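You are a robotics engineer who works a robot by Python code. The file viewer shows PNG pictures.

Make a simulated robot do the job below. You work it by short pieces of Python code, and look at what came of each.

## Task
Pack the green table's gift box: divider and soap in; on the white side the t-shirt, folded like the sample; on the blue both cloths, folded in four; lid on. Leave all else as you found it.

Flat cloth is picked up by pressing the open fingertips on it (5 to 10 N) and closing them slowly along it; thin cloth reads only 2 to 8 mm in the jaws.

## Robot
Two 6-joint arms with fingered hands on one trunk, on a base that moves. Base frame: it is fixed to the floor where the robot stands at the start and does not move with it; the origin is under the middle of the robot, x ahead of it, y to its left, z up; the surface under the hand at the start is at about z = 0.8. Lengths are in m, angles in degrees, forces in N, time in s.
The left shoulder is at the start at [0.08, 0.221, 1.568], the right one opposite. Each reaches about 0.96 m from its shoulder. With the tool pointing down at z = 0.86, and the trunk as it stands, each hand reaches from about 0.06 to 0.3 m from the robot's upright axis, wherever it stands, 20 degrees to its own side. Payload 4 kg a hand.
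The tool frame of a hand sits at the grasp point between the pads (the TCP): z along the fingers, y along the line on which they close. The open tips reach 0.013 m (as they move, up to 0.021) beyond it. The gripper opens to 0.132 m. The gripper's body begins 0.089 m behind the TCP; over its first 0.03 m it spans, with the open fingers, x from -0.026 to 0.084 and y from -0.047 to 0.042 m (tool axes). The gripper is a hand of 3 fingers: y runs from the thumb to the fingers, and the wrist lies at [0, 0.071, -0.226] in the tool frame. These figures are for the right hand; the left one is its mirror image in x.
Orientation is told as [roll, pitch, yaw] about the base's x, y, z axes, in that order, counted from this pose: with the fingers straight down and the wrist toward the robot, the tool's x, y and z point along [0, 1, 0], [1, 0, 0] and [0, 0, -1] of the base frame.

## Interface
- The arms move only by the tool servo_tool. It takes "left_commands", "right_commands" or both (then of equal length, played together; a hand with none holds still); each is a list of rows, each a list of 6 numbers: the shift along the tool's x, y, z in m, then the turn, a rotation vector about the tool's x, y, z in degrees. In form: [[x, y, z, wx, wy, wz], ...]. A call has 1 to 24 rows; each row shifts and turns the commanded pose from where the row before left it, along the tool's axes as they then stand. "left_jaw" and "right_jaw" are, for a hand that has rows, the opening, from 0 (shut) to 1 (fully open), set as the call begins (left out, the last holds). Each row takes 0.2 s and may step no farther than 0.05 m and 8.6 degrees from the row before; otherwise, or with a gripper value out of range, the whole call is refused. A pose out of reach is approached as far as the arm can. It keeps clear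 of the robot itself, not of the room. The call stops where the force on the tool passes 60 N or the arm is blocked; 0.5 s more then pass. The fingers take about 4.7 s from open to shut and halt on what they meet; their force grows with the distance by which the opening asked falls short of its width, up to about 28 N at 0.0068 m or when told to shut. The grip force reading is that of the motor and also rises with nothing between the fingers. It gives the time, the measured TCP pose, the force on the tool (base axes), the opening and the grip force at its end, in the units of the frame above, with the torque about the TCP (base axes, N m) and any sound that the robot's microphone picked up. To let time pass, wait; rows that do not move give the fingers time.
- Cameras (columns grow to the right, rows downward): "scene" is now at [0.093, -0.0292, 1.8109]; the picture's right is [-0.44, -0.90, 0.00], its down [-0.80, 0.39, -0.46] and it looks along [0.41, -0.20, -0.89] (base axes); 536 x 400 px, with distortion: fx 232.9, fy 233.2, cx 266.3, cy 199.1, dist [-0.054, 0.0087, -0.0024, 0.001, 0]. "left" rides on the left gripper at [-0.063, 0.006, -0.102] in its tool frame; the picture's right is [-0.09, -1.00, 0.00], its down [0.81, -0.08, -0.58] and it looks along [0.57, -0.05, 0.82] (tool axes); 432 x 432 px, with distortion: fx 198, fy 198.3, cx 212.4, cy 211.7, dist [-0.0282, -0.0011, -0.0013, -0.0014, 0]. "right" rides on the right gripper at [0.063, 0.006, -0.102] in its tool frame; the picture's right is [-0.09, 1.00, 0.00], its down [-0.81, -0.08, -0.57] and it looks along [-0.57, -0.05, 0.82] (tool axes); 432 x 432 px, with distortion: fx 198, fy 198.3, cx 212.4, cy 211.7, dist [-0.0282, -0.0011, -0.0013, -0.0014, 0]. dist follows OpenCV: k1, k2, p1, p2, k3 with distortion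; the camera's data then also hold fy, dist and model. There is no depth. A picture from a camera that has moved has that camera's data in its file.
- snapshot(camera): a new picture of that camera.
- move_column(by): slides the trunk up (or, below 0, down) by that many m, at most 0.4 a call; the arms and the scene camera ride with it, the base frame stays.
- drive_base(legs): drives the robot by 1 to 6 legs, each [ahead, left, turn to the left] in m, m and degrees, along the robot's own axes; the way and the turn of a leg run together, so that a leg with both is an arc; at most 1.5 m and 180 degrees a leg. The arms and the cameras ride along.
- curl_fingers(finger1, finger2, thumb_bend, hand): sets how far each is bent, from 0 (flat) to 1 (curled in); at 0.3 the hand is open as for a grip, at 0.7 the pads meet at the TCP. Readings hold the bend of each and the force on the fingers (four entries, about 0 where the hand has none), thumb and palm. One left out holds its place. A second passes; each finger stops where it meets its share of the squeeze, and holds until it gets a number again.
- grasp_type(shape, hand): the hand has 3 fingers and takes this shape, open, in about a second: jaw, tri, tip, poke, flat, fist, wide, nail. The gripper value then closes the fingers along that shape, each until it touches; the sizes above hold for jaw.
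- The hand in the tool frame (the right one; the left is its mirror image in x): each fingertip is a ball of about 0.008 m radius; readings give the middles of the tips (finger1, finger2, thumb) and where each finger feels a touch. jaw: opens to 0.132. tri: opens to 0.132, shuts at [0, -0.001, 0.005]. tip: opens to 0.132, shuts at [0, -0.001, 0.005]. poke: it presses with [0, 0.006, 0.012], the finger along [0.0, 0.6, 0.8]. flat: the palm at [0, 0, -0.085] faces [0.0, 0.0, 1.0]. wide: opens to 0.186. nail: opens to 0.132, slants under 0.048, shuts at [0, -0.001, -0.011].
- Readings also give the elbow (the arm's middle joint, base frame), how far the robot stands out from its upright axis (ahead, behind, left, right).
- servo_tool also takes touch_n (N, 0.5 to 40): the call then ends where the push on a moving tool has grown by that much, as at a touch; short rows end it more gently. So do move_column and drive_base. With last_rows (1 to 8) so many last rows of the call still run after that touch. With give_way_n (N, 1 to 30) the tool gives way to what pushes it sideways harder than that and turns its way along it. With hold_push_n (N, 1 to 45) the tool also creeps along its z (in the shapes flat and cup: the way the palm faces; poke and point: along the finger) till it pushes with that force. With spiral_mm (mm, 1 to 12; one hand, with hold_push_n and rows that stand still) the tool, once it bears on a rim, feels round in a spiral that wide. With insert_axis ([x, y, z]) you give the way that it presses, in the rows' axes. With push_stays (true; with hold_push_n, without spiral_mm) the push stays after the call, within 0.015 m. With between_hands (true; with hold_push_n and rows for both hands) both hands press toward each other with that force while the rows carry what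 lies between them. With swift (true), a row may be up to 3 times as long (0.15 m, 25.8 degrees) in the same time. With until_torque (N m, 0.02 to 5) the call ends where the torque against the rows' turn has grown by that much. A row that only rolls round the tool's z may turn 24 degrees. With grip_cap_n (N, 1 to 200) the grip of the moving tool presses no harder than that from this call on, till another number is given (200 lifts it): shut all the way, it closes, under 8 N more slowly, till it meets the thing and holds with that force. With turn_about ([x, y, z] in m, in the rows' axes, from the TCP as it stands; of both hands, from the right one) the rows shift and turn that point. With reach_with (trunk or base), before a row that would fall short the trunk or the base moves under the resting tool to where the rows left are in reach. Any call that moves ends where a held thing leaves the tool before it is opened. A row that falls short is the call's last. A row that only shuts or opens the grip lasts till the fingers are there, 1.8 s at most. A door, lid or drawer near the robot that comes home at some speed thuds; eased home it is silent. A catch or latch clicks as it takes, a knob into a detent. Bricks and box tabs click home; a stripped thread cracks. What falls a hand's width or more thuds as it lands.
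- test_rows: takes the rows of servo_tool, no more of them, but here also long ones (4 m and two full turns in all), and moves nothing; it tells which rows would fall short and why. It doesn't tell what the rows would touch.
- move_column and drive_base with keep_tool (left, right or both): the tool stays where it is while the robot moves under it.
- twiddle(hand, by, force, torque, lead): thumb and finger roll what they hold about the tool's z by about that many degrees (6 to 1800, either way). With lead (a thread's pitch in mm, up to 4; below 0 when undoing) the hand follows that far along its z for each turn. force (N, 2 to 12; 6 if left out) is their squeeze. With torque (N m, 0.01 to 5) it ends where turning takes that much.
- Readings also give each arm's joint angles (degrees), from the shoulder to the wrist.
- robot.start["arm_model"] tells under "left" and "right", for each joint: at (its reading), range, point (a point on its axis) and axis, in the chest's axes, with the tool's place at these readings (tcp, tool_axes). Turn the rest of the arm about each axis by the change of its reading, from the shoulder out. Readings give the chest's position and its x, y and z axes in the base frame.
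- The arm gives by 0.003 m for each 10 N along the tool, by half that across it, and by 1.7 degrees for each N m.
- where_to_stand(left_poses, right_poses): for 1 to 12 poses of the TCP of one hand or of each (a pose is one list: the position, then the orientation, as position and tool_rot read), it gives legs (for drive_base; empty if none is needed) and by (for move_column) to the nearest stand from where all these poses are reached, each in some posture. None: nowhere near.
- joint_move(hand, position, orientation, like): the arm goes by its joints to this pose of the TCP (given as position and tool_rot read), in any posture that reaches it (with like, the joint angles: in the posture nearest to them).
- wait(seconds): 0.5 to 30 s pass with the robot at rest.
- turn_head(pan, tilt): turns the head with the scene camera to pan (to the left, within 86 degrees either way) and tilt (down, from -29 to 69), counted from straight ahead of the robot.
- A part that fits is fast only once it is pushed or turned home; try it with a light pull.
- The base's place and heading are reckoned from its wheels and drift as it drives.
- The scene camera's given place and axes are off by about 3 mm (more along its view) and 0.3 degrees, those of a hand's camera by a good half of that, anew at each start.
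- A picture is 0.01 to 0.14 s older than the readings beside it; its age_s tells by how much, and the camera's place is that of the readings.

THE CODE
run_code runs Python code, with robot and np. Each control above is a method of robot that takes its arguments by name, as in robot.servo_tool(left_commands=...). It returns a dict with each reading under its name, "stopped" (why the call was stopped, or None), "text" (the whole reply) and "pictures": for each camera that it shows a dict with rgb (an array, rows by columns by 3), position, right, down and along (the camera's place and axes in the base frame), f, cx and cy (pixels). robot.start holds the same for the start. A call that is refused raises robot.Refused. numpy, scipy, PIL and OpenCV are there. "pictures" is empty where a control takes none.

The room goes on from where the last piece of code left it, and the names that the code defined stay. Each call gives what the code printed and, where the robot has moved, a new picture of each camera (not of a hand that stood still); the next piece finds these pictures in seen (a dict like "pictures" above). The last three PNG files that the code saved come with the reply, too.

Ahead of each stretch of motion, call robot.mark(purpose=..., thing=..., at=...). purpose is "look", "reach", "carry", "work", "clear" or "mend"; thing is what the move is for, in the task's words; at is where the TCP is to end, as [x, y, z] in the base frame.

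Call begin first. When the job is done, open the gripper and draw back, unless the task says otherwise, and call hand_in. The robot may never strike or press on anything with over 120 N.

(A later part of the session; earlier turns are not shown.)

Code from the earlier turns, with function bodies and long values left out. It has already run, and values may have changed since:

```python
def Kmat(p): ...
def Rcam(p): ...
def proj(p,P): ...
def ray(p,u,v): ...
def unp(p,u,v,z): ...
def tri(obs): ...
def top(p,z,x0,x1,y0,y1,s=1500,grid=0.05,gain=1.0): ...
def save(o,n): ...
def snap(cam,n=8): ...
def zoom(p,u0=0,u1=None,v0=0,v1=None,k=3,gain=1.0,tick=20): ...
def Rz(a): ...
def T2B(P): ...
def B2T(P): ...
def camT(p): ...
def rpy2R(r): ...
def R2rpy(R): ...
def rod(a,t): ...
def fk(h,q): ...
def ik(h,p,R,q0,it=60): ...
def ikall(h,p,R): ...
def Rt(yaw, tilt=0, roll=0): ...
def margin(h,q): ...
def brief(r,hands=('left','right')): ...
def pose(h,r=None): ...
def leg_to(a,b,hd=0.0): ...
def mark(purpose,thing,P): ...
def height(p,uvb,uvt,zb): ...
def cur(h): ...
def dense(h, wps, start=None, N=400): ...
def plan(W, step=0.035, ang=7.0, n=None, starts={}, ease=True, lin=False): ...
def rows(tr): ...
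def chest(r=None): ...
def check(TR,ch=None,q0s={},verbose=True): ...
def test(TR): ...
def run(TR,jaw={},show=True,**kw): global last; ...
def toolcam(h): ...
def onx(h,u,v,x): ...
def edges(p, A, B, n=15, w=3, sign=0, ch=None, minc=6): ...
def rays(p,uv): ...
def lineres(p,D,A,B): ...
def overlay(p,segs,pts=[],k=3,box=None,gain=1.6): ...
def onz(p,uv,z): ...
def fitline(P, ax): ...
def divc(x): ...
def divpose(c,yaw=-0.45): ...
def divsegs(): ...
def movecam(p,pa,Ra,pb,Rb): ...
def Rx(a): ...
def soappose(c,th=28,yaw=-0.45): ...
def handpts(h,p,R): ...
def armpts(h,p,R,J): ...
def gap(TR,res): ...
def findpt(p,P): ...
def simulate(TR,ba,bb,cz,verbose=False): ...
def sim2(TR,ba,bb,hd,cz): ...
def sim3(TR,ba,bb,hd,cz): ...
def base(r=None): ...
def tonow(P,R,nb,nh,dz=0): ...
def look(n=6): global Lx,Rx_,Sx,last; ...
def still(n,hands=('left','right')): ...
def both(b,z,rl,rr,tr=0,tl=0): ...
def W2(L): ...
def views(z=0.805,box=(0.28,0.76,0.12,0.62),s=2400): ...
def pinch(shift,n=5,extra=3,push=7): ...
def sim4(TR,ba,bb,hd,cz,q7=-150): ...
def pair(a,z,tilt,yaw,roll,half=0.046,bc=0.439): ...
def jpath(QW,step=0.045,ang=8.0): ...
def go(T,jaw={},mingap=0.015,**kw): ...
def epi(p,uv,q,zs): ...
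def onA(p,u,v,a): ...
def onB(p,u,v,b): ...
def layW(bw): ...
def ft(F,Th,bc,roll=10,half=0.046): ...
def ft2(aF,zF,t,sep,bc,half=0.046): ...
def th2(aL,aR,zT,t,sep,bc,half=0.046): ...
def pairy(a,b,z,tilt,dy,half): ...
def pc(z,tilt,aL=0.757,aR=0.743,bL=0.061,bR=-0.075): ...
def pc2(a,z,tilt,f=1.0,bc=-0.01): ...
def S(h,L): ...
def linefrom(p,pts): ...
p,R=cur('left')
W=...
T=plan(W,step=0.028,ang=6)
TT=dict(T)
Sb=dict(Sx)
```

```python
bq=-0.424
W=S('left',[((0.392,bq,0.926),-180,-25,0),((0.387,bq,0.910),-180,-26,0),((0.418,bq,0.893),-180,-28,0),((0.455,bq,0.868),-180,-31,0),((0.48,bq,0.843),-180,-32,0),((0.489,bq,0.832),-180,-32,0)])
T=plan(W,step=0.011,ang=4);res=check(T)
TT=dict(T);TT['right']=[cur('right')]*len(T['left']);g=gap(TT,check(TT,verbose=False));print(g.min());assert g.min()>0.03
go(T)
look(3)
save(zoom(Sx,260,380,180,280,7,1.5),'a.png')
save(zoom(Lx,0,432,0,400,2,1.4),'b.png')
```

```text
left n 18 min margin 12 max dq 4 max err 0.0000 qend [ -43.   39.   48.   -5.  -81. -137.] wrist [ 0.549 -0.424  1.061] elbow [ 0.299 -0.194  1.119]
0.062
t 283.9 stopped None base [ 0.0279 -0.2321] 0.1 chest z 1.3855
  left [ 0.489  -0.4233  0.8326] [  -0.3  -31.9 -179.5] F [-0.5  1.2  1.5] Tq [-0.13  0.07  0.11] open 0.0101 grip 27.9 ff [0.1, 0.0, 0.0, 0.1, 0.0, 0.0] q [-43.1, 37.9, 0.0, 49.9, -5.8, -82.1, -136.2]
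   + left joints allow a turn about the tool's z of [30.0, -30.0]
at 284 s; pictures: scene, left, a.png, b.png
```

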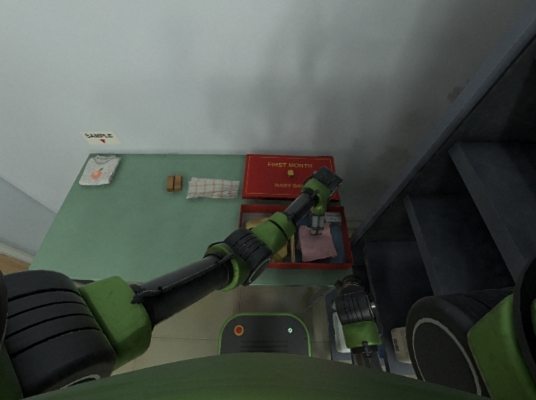

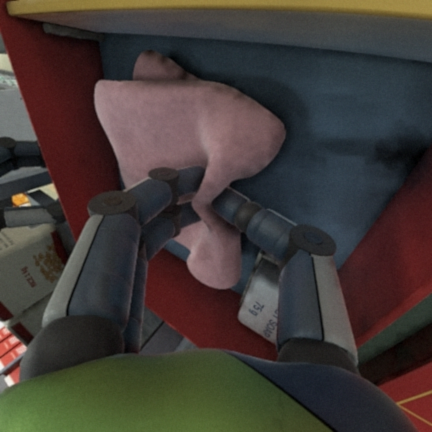

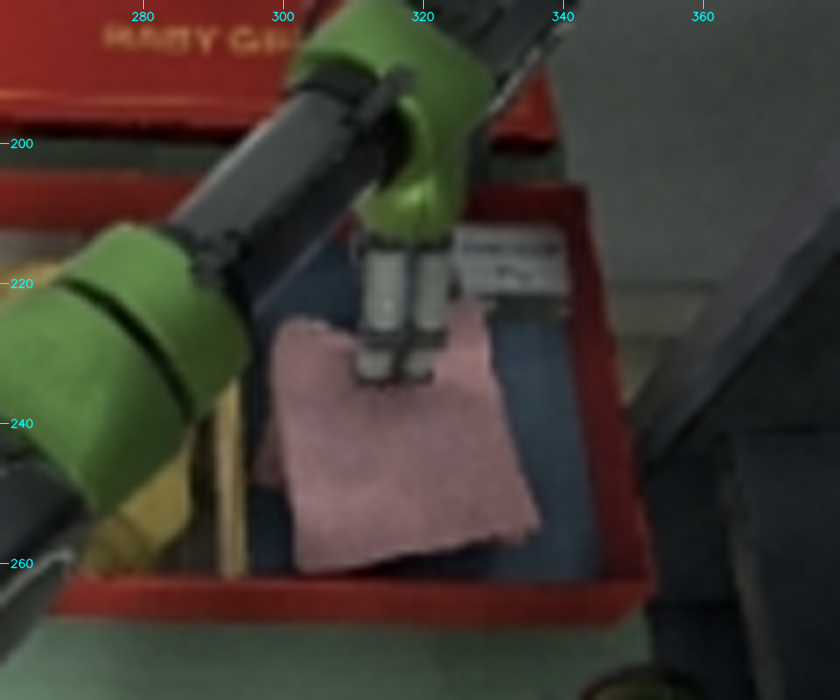

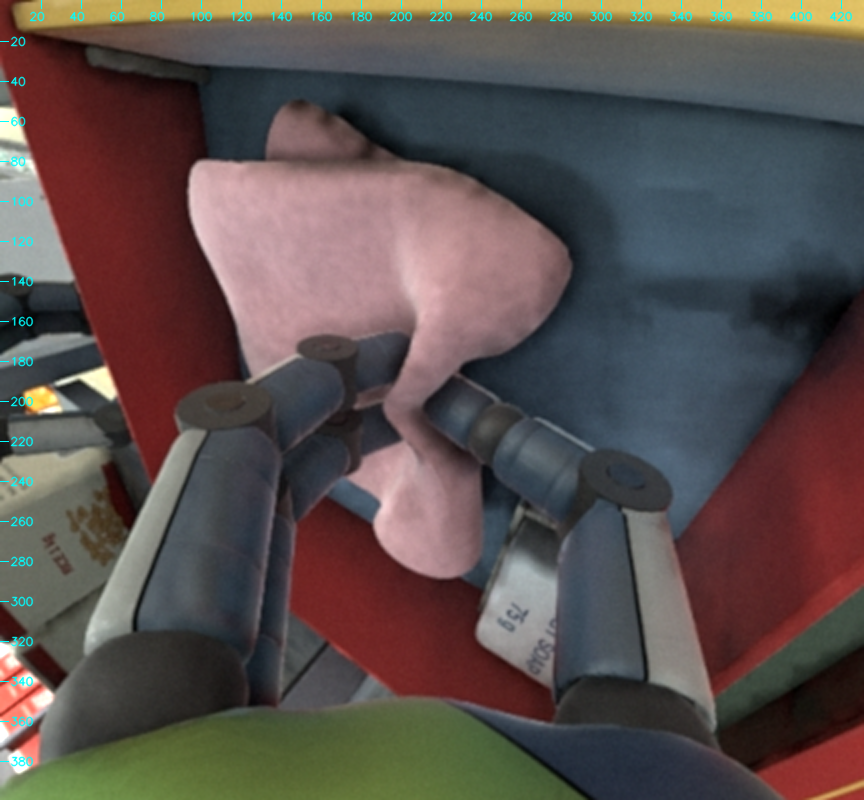

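```python
def RtY(dy,t): return Rz(dy)@Rt(180,t,0)
T=plan({'left':[(np.array([0.494,bq-0.002,0.834]),RtY(-15,-30))]},n=5)
go(T)
look(3)
save(zoom(Sx,260,380,180,280,7,1.5),'a.png')
save(zoom(Lx,0,432,0,400,2,1.4),'b.png')
save(top(Lx,0.812,0.33,0.62,-0.58,-0.30,s=3000,grid=0.02,gain=1.4),'c.png')
```

```text
t 285.4 stopped None base [ 0.0279 -0.2321] 0.1 chest z 1.3855
  left [ 0.4942 -0.426   0.8336] [ -0.1 -30.3 164.9] F [-0.4  0.8  1. ] Tq [-0.07  0.1   0.14] open 0.0101 grip 27.9 ff [0.0, 0.0, 0.0, 0.0, 0.0, 0.0] q [-44.3, 40.0, 0.0, 46.7, -4.9, -78.2, -150.1]
   + left joints allow a turn about the tool's z of [20.0, -30.0]
at 285 s; pictures: scene, left, a.png, b.png, c.png
```

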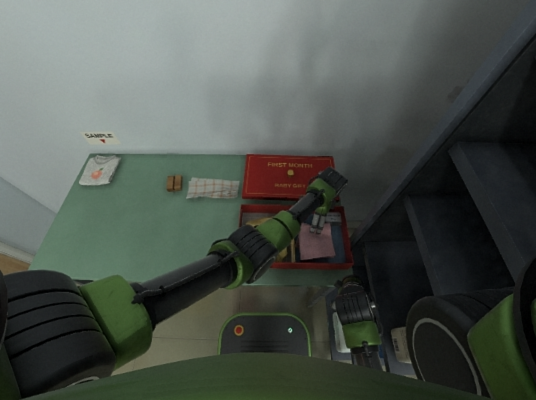

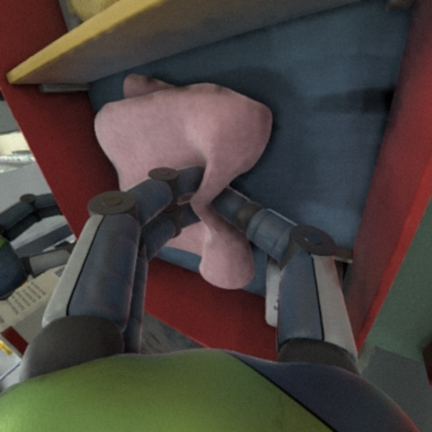

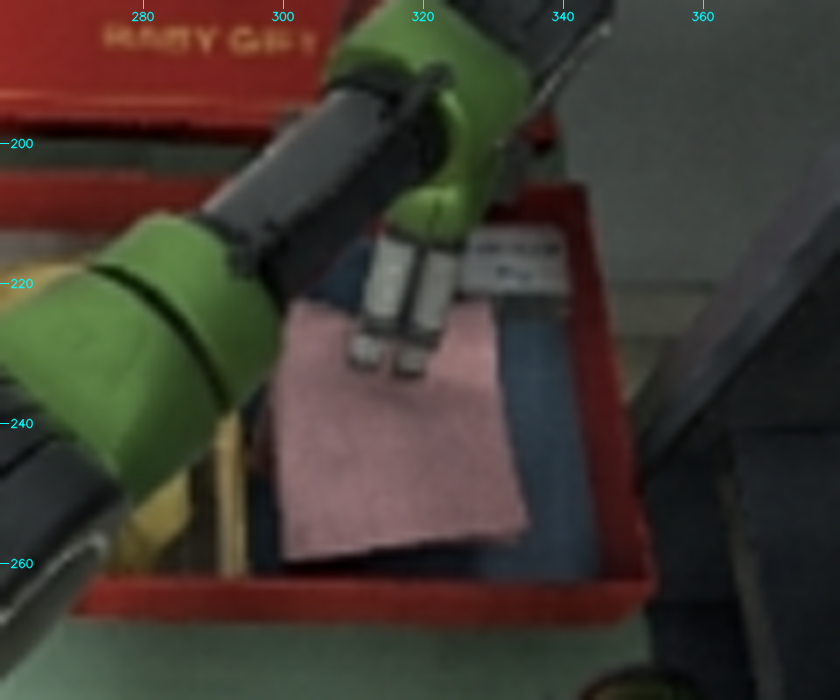

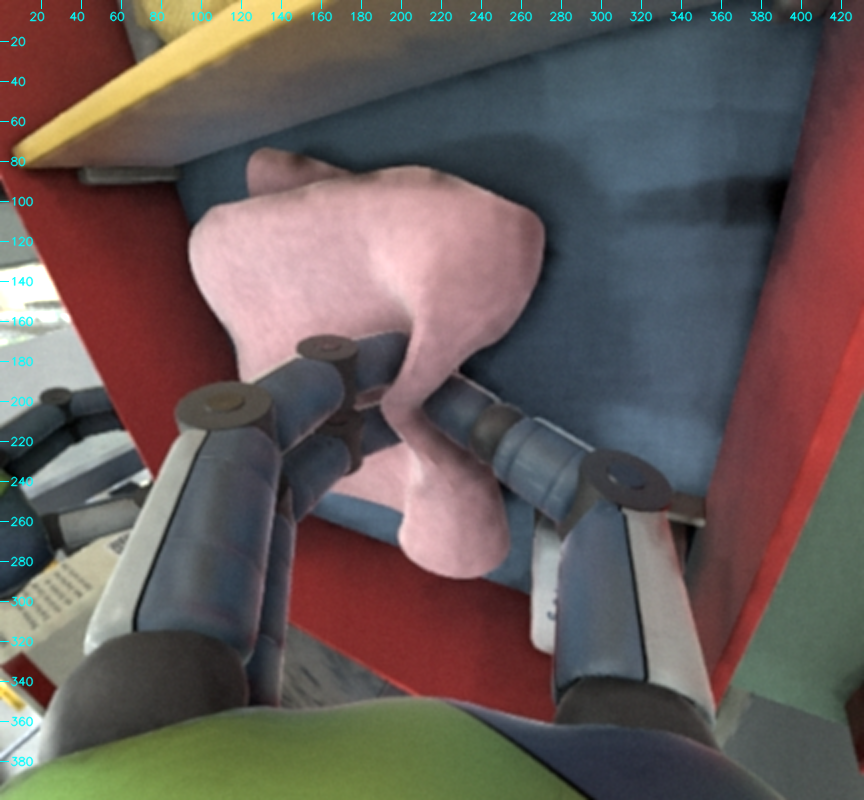

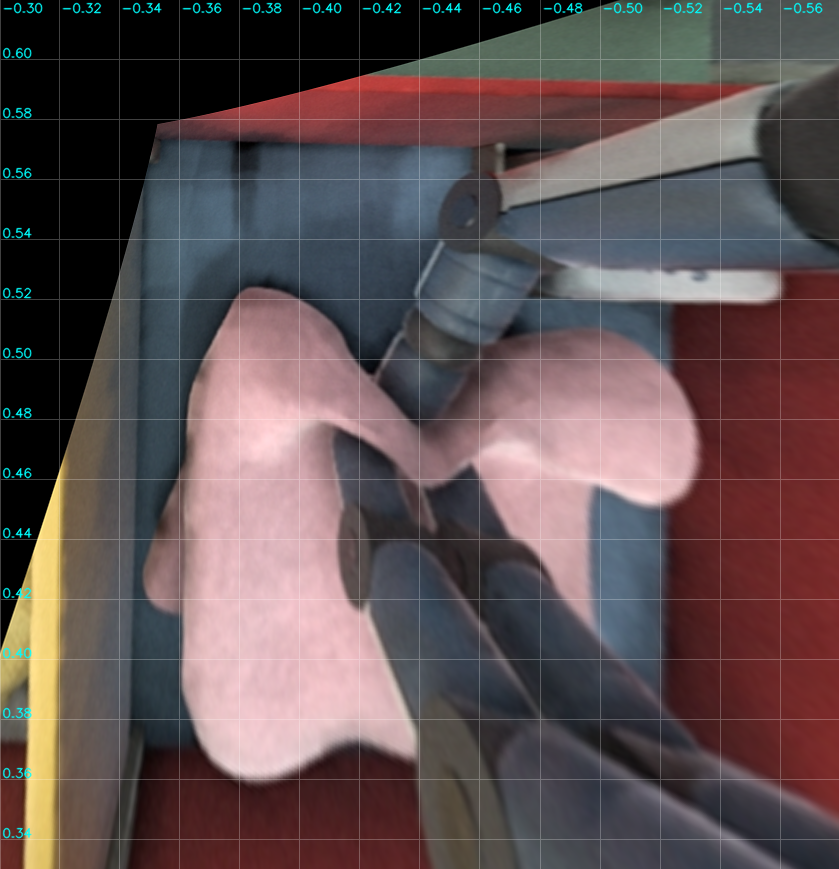

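```python
mark('clear','pink cloth',[0.52,bq,0.90])
go(plan({'left':[(np.array([0.490,bq-0.001,0.8365]),RtY(-12,-20))]},n=3,ease=False),jaw={'left':0.23},show=False)
W={'left':[(np.array([0.497,bq,0.838]),RtY(-6,-6)),(np.array([0.507,bq,0.840]),RtY(0,6)),(np.array([0.518,bq,0.846]),RtY(2,14)),(np.array([0.515,bq+0.01,0.88]),RtY(5,12)),(np.array([0.50,bq+0.04,0.915]),RtY(10,5))]}
T=plan(W,step=0.012,ang=5);check(T);go(T)
look(3)
save(zoom(Sx,260,380,180,280,7,1.5),'a.png')
save(zoom(Lx,0,432,0,400,2,1.4),'b.png')
save(top(Lx,0.815,0.33,0.62,-0.58,-0.30,s=3000,grid=0.02,gain=1.4),'c.png')
```

```text
left n 16 min margin 28 max dq 5 max err 0.0000 qend [ -52.   19.   92.  -38.  -87. -125.] wrist [ 0.411 -0.4    1.134] elbow [ 0.205 -0.139  1.045]
t 289.5 stopped stopped in row 12 (left hand): the held thing left the tool; the commanded pose is now the measured one base [ 0.0279 -0.2321] 0.1 chest z 1.3855
  left [ 0.5149 -0.4134  0.88  ] [   0.4   12.1 -174.8] F [ 0.7  0.2 -0.4] Tq [-0.01  0.04 -0.03] open 0.0304 grip 0.0 ff [0.0, 0.1, 0.0, 0.0, 0.1, 0.1] q [-54.6, 19.3, 0.0, 84.1, -44.5, -75.6, -119.6]
   + left joints allow a turn about the tool's z of [40.0, -70.0]
   + stopped in row 12 (left hand) the held thing left the tool; the commanded pose is now the measured one
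at 289 s; pictures: scene, left, a.png, b.png, c.png
```

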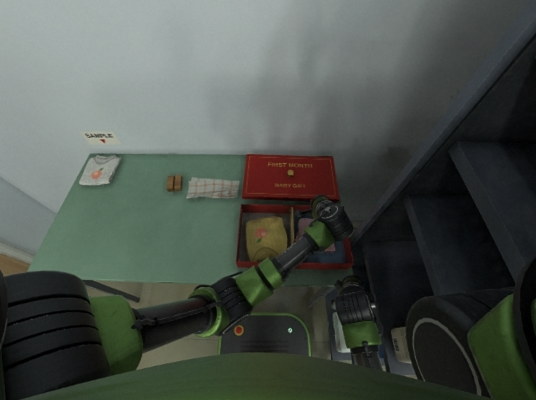

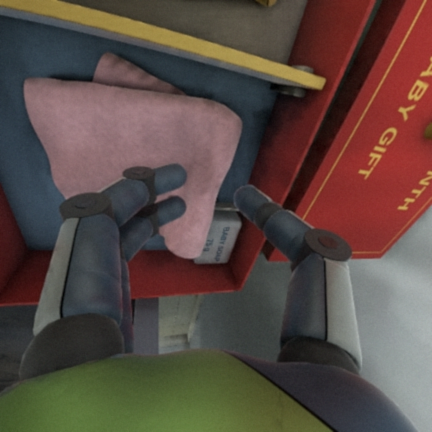

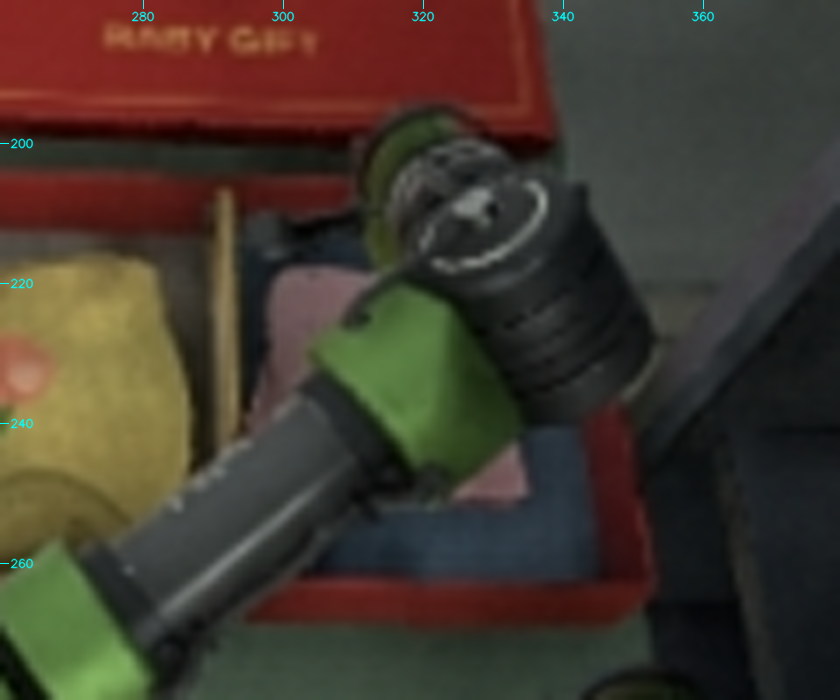

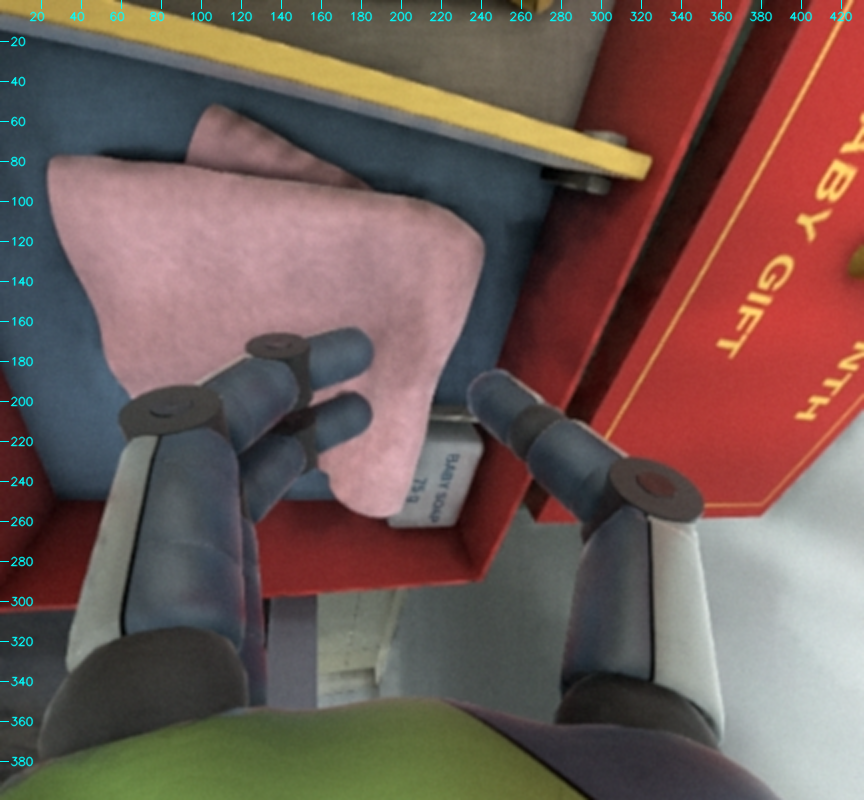

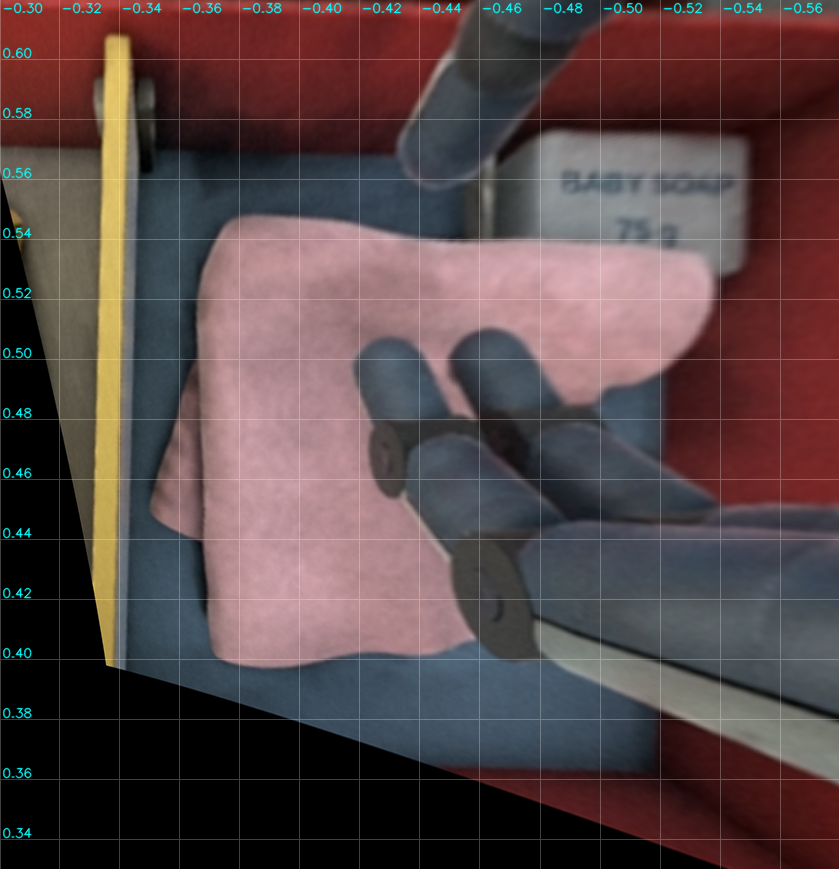

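```python
mark('work','pink cloth',[0.48,-0.44,0.828])
go(plan({'left':[(np.array([0.507,-0.436,0.862]),RtY(0,5)),(np.array([0.503,-0.442,0.838]),RtY(0,2))]},step=0.012),show=False)
go(plan({'left':[(np.array([0.503,-0.442,0.820]),RtY(0,2))]},n=5,ease=False),touch_n=3)
look(2);save(zoom(Lx,0,432,0,400,2,1.4),'a.png')
p,R=cur('left')
go(plan({'left':[(p+[-0.026,0,0],R)]},n=6))
mark('clear','pink cloth',[0.48,-0.40,0.92])
p,R=cur('left')
go(plan({'left':[(p+[0,0,0.04],R),(np.array([0.485,-0.40,0.915]),RtY(8,2))]},step=0.02))
look(3)
save(zoom(Lx,0,432,0,400,2,1.4),'b.png')
save(top(Lx,0.815,0.33,0.62,-0.58,-0.30,s=3000,grid=0.02,gain=1.4),'c.png')
```

```text
t 292.4 stopped stopped in row 4 (left hand): the force on the tool changed by as much as was asked; the commanded pose now lies on the row's line, as far along as the tool got base [ 0.0279 -0.2321] 0.1 chest z 1.3855
  left [ 0.5029 -0.4419  0.8329] [  -0.1    2.1 -179.9] F [-0.1  1.5  2.5] Tq [-0.07  0.1  -0.06] open 0.03 grip 0.0 ff [0.0, 0.1, 0.0, 0.0, 0.0, 0.1] q [-53.7, 24.1, 0.0, 71.8, -34.8, -71.5, -122.2]
   + left joints allow a turn about the tool's z of [40.0, -110.0]
   + stopped in row 4 (left hand) the force on the tool changed by as much as was asked; the commanded pose now lies on the row's line, as far along as the tool got
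t 294.1 stopped None base [ 0.0279 -0.2321] 0.1 chest z 1.3855
  left [ 0.477  -0.4416  0.8333] [  -0.1    2.1 -179.8] F [2.5 0.1 1.4] Tq [ 0.02  0.2  -0.01] open 0.03 grip 0.0 ff [0.0, 0.0, 0.0, 0.0, 0.0, 0.0] q [-56.0, 21.5, 0.0, 75.8, -35.5, -74.0, -121.1]
   + left joints allow a turn about the tool's z of [40.0, -90.0]
t 295.9 stopped None base [ 0.0279 -0.2321] 0.1 chest z 1.3855
  left [ 0.485  -0.4001  0.9137] [   0.4    1.8 -172.1] F [ 0.2  0.3 -0.2] Tq [-0.05  0.01 -0.05] open 0.0304 grip 0.0 ff [0.0, 0.0, 0.0, 0.1, 0.0, 0.0] q [-52.9, 20.0, 0.0, 91.8, -35.4, -88.2, -125.5]
   + left joints allow a turn about the tool's z of [40.0, -50.0]
at 296 s; pictures: scene, left, a.png, b.png, c.png
```

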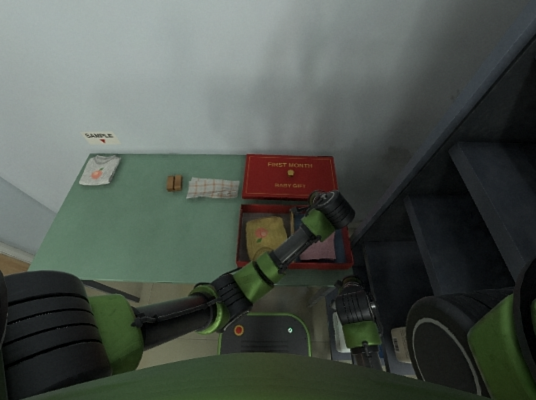

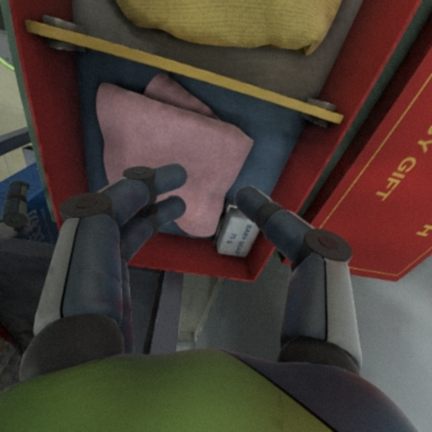

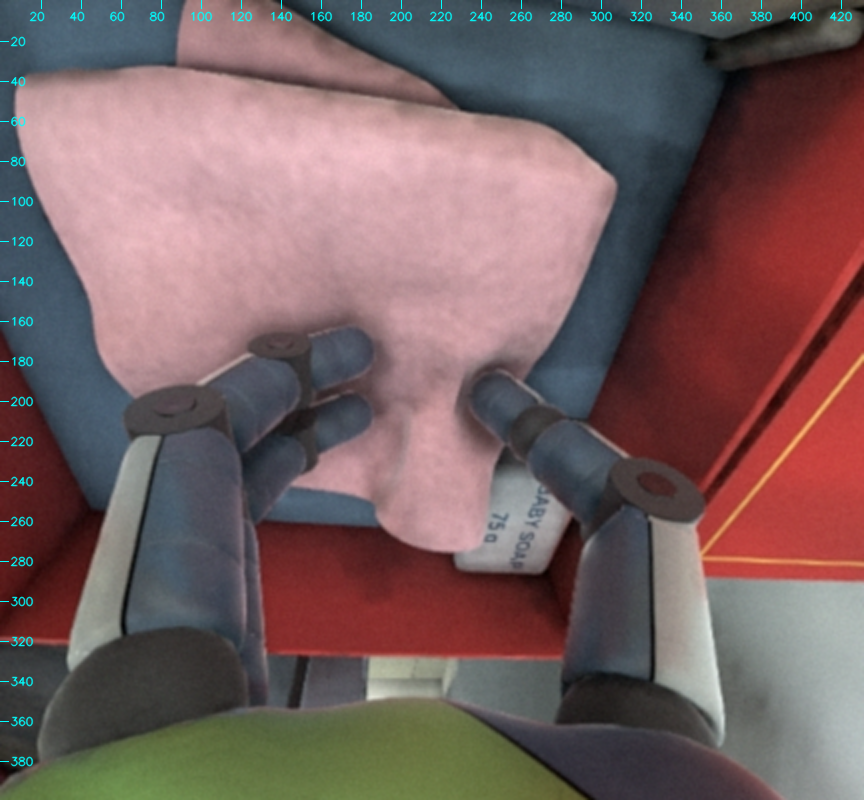

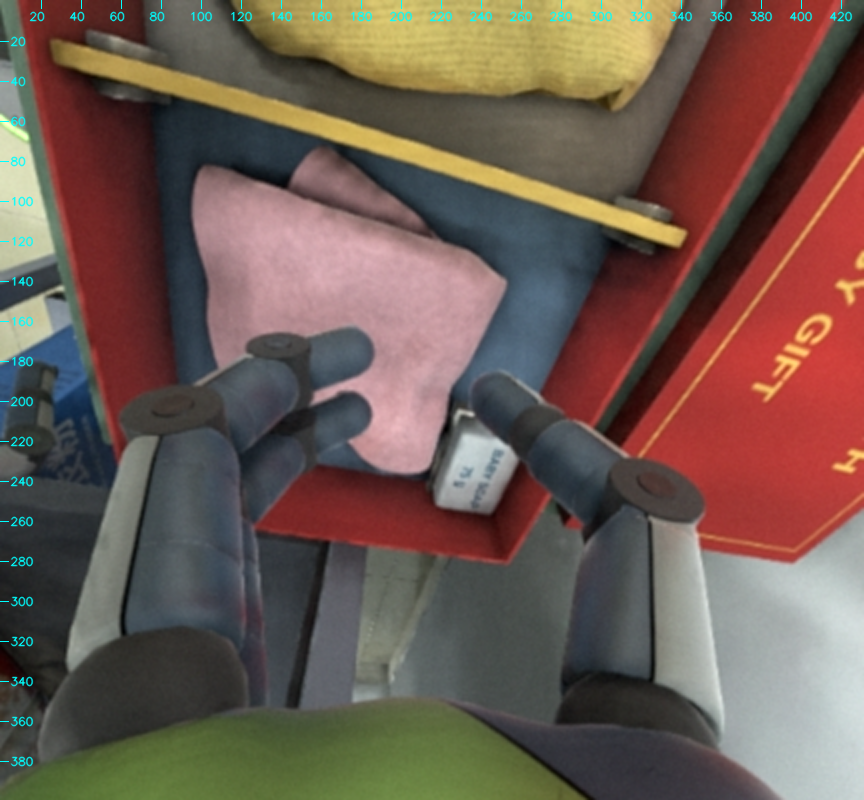

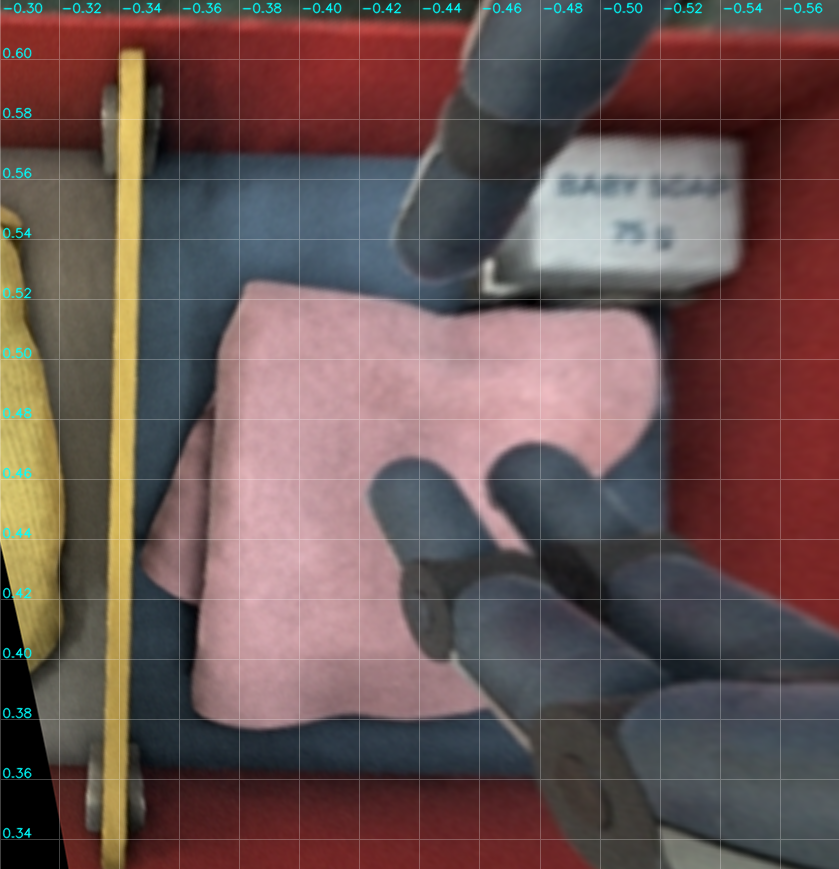

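```python
mark('reach','checked cloth',[0.702,-0.012,0.818])
W=S('left',[((0.56,-0.27,0.925),-150,2,0),((0.66,-0.09,0.905),-108,0,0),((0.70,-0.012,0.868),-90,0,-1.5)])
T=plan(W,step=0.035,ang=7);check(T);go(T,jaw={'left':0.39})
look(4)
bxq=(0.60,0.80,-0.16,0.14)
save(top(Sx,0.815,0.33,0.62,-0.58,-0.10,s=2000,grid=0.02,gain=1.6),'a.png');save(top(Lx,0.804,*bxq,s=3000,grid=0.02,gain=1.3),'b.png')
save(zoom(Lx,0,432,0,400,2,1.4),'c.png')
```

```text
left n 15 min margin 15 max dq 7 max err 0.0000 qend [ -6.  37.  57. -39. -97. -88.] wrist [ 0.7   -0.077  1.095] elbow [ 0.358 -0.04   1.109]
t 300.4 stopped None base [ 0.0279 -0.2321] 0.1 chest z 1.3855
  left [ 0.7016 -0.0131  0.8677] [ -0.3  -1.3 -90. ] F [ 1.   0.5 -0.2] Tq [-0.06  0.14  0.  ] open 0.0507 grip 0.1 ff [0.1, 0.0, 0.0, 0.0, 0.1, 0.0] q [-6.3, 36.3, 0.0, 58.3, -38.8, -97.7, -88.1]
   + left joints allow a turn about the tool's z of [80.0, -70.0]
at 300 s; pictures: scene, left, a.png, b.png, c.png
```

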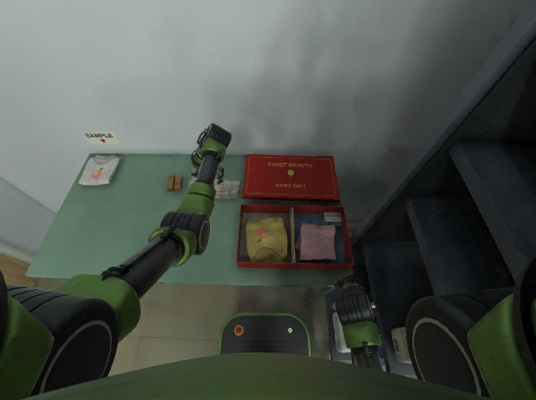

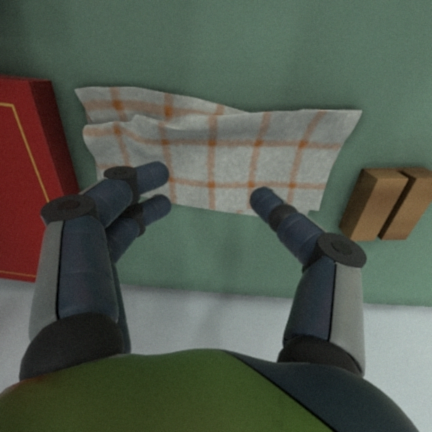

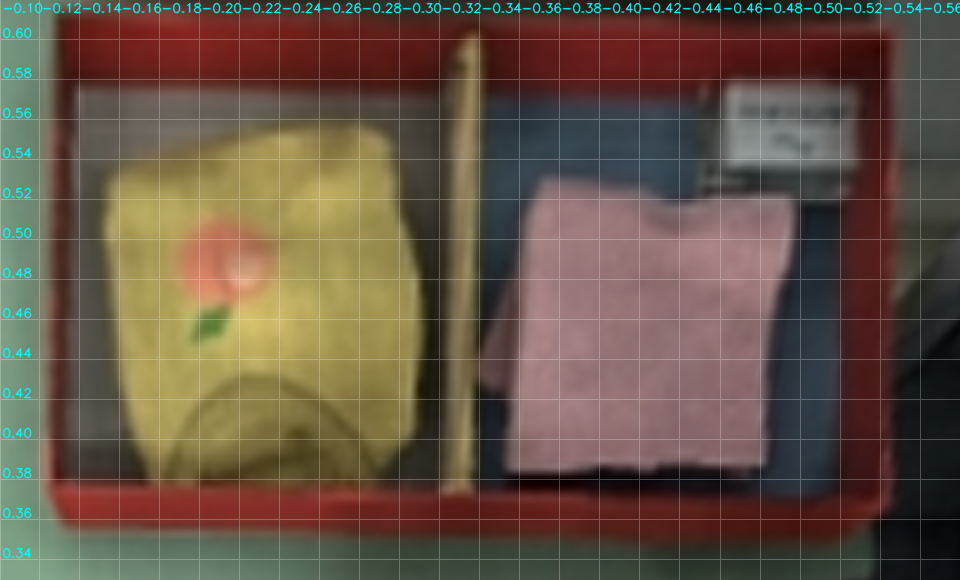

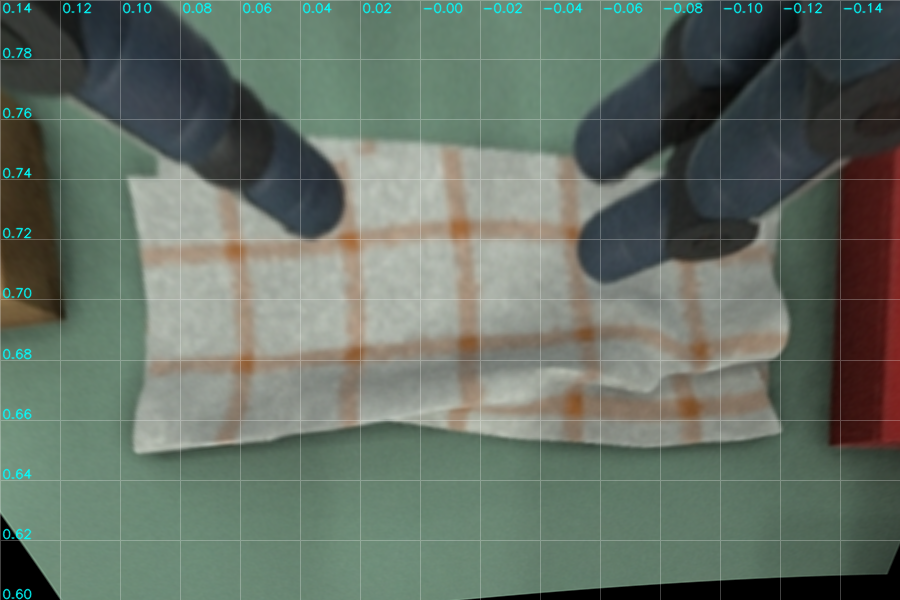

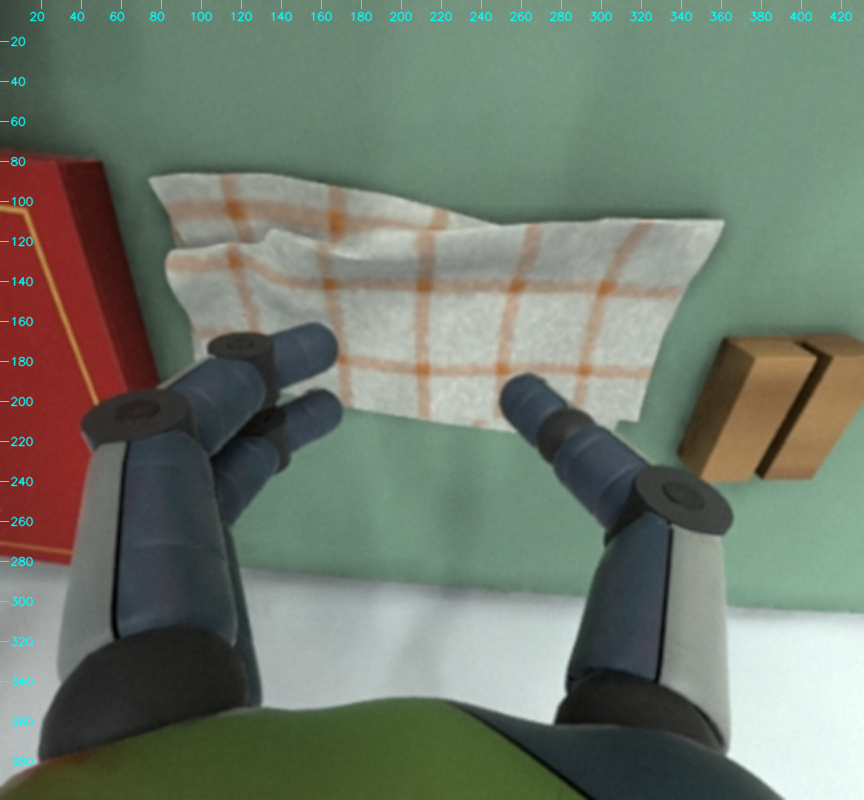

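```python
go(plan({'left':[(np.array([0.702,-0.018,0.8185]),Rt(-89,0,-1.5))]},step=0.015))
run(still(4,('left',)),hold_push_n=7)
pinch({'left':[0,0,0]},n=5,extra=3,push=7)
look(3)
save(zoom(Lx,0,432,20,400,2,1.4),'b.png')
```

```text
t 302.8 stopped None base [ 0.0279 -0.2321] 0.1 chest z 1.3855
  left [ 0.7019 -0.0174  0.82  ] [  0.1  -1.3 -89.1] F [ 0.5  0.8 -0.3] Tq [-0.1   0.08  0.  ] open 0.0507 grip 0.0 ff [0.1, 0.0, 0.0, 0.0, 0.0, 0.0] q [-6.7, 37.6, 0.0, 48.1, -38.3, -91.3, -81.2]
   + left joints allow a turn about the tool's z of [80.0, -30.0]
t 303.9 stopped None base [ 0.0279 -0.2321] 0.1 chest z 1.3856
  left [ 0.7026 -0.0172  0.8152] [  0.2  -0.8 -89. ] F [-1.1  0.2  8.1] Tq [0.25 0.   0.02] open 0.0515 grip 0.0 ff [0.0, 0.0, 0.0, 0.0, 0.1, 0.1] q [-6.9, 38.4, 0.0, 45.7, -38.8, -90.2, -80.0]
   + left_mean force [0.2, 0.49, 3.72]
   + right_mean force [0.44, -0.4, -0.44]
   + left joints allow a turn about the tool's z of [80.0, -30.0]
t 308.1 stopped None base [ 0.0279 -0.2321] 0.1 chest z 1.3855
  left [ 0.7029 -0.018   0.8154] [  0.3  -1.3 -89. ] F [ 0.  -0.1  7.1] Tq [-0.07  0.02  0.  ] open 0.0 grip 27.6 ff [0.0, 0.0, 0.1, 0.2, 0.0, 0.0] q [-6.8, 38.1, 0.0, 46.3, -38.3, -90.1, -80.2]
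   + left_mean force [0.31, 0.07, 6.47]
   + right_mean force [0.28, -0.25, -0.58]
   + left joints allow a turn about the tool's z of [80.0, -30.0]
at 308 s; pictures: scene, left, b.png
```

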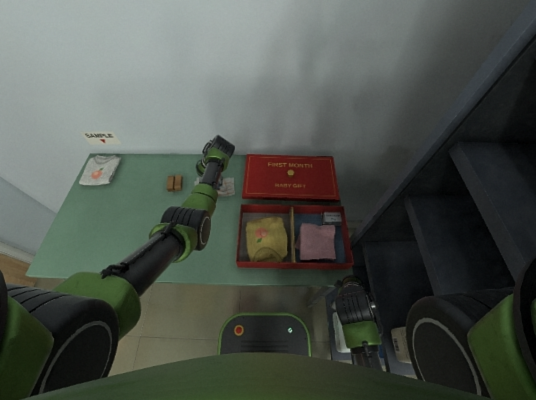

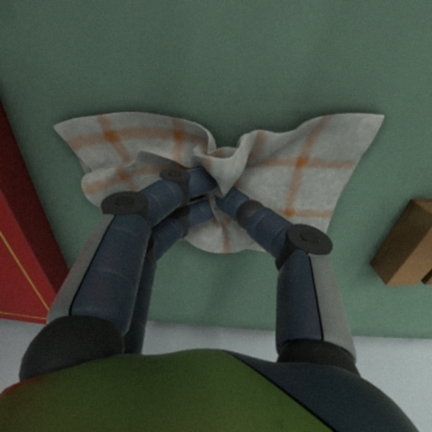

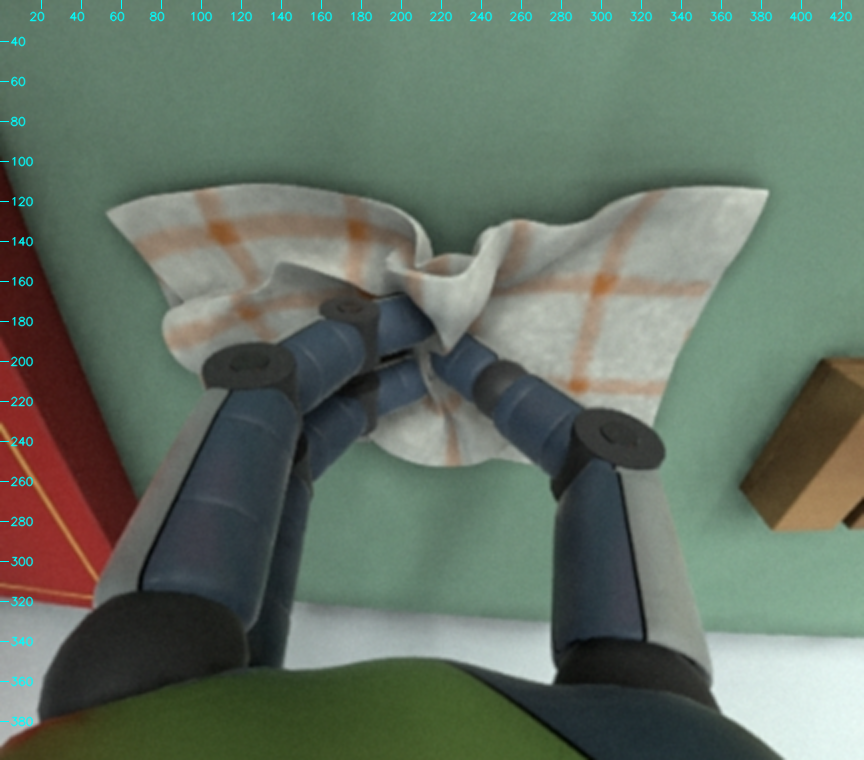

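```python
mark('carry','checked cloth',[0.47,-0.43,0.85])
W=S('left',[((0.702,-0.018,0.86),-90,0,0),((0.695,-0.022,0.925),-98,0,0)])
T=plan(W,step=0.014,ang=5);check(T);go(T)
look(3)
save(zoom(Sx,170,270,140,220,8,1.5),'a.png')
save(zoom(Lx,60,380,40,340,3,1.4),'b.png')
```

```text
left n 10 min margin 14 max dq 3 max err 0.0000 qend [  -8.   35.   70.  -41. -101. -100.] wrist [ 0.685 -0.092  1.151] elbow [ 0.348 -0.046  1.1  ]
t 310.6 stopped None base [ 0.0279 -0.2321] 0.1 chest z 1.3855
  left [ 0.6939 -0.0214  0.9211] [ -0.1  -0.3 -98.3] F [ 0.7  0.4 -0.8] Tq [-0.02  0.11  0.01] open 0.0 grip 28.4 ff [0.1, 0.1, 0.1, 0.1, 0.0, 0.1] q [-7.7, 33.7, 0.0, 71.5, -40.7, -101.3, -100.3]
   + left joints allow a turn about the tool's z of [70.0, -20.0]
at 311 s; pictures: scene, left, a.png, b.png
```

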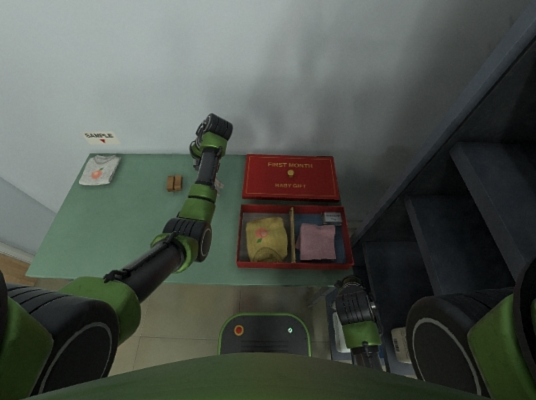

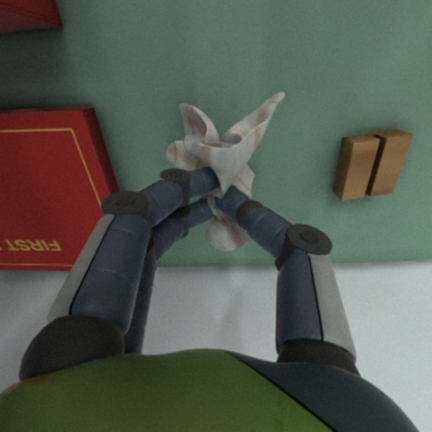

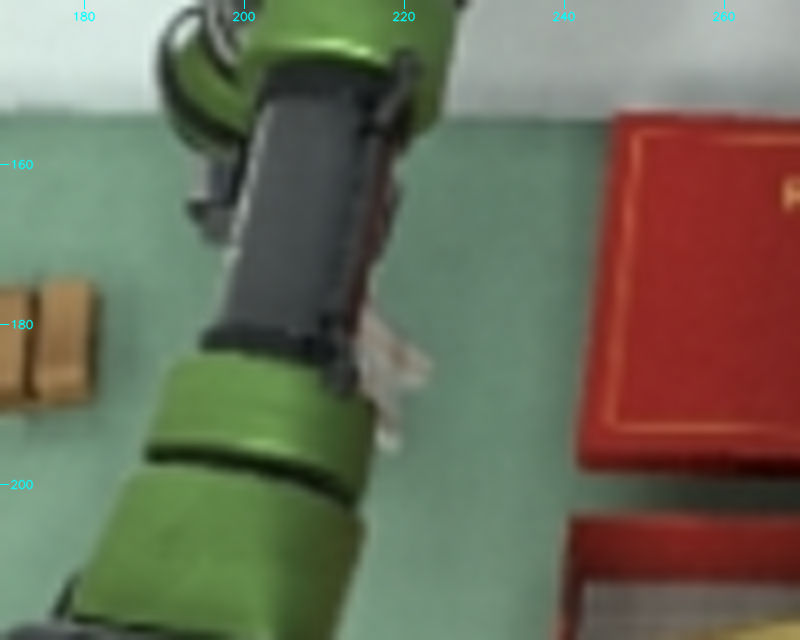

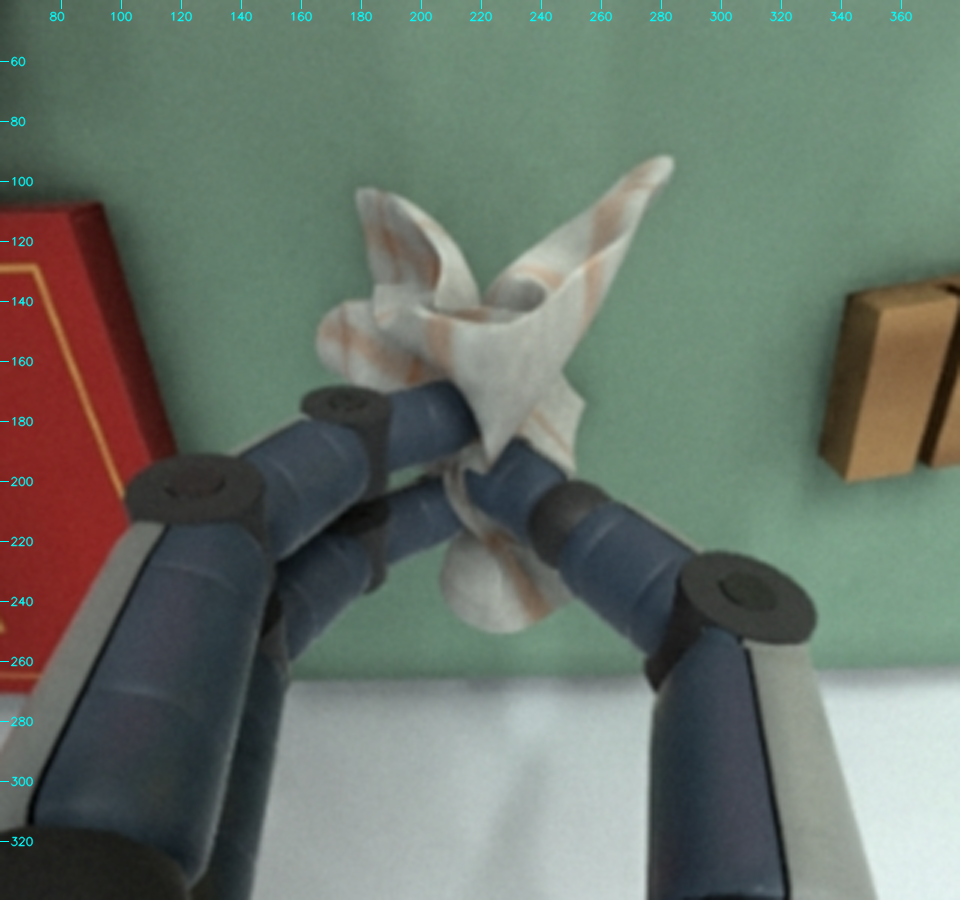

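```python
ph=22
u=np.array([np.cos(np.radians(ph)),np.sin(np.radians(ph)),0]);c0=np.array([0.47,-0.02,0])
def lw(s,z,t): return (c0+u*s+[0,0,z],RtY(ph,t))
mark('work','checked cloth',[0.47,-0.02,0.827])
W={'left':[(np.array([0.655,0.005,0.925]),Rt(-128,6,0)),lw(0.135,0.905,14),lw(0.11,0.882,18),lw(0.07,0.858,25),lw(0.03,0.836,31),lw(0.0,0.826,33)]}
T=plan(W,step=0.014,ang=6);check(T);go(T)
look(3)
save(zoom(Sx,160,260,180,260,8,1.5),'a.png')
save(zoom(Lx,60,380,40,340,3,1.4),'b.png')
```

```text
left n 24 min margin 16 max dq 7 max err 0.0000 qend [ -21.  -26.  113.  -69.  -45. -104.] wrist [ 0.301 -0.088  0.977] elbow [-0.016  0.034  1.032]
t 316.8 stopped None base [ 0.0279 -0.2321] 0.1 chest z 1.3855
  left [ 0.4696 -0.0201  0.8256] [  -0.1   33.  -157.8] F [ 1.3  0.4 -0.3] Tq [0.01 0.12 0.03] open 0.0 grip 27.6 ff [0.1, 0.0, 0.0, 0.0, 0.0, 0.0] q [-21.6, -26.2, 0.0, 113.2, -68.9, -45.2, -103.2]
   + left joints allow a turn about the tool's z of [20.0, -310.0]
at 317 s; pictures: scene, left, a.png, b.png
```

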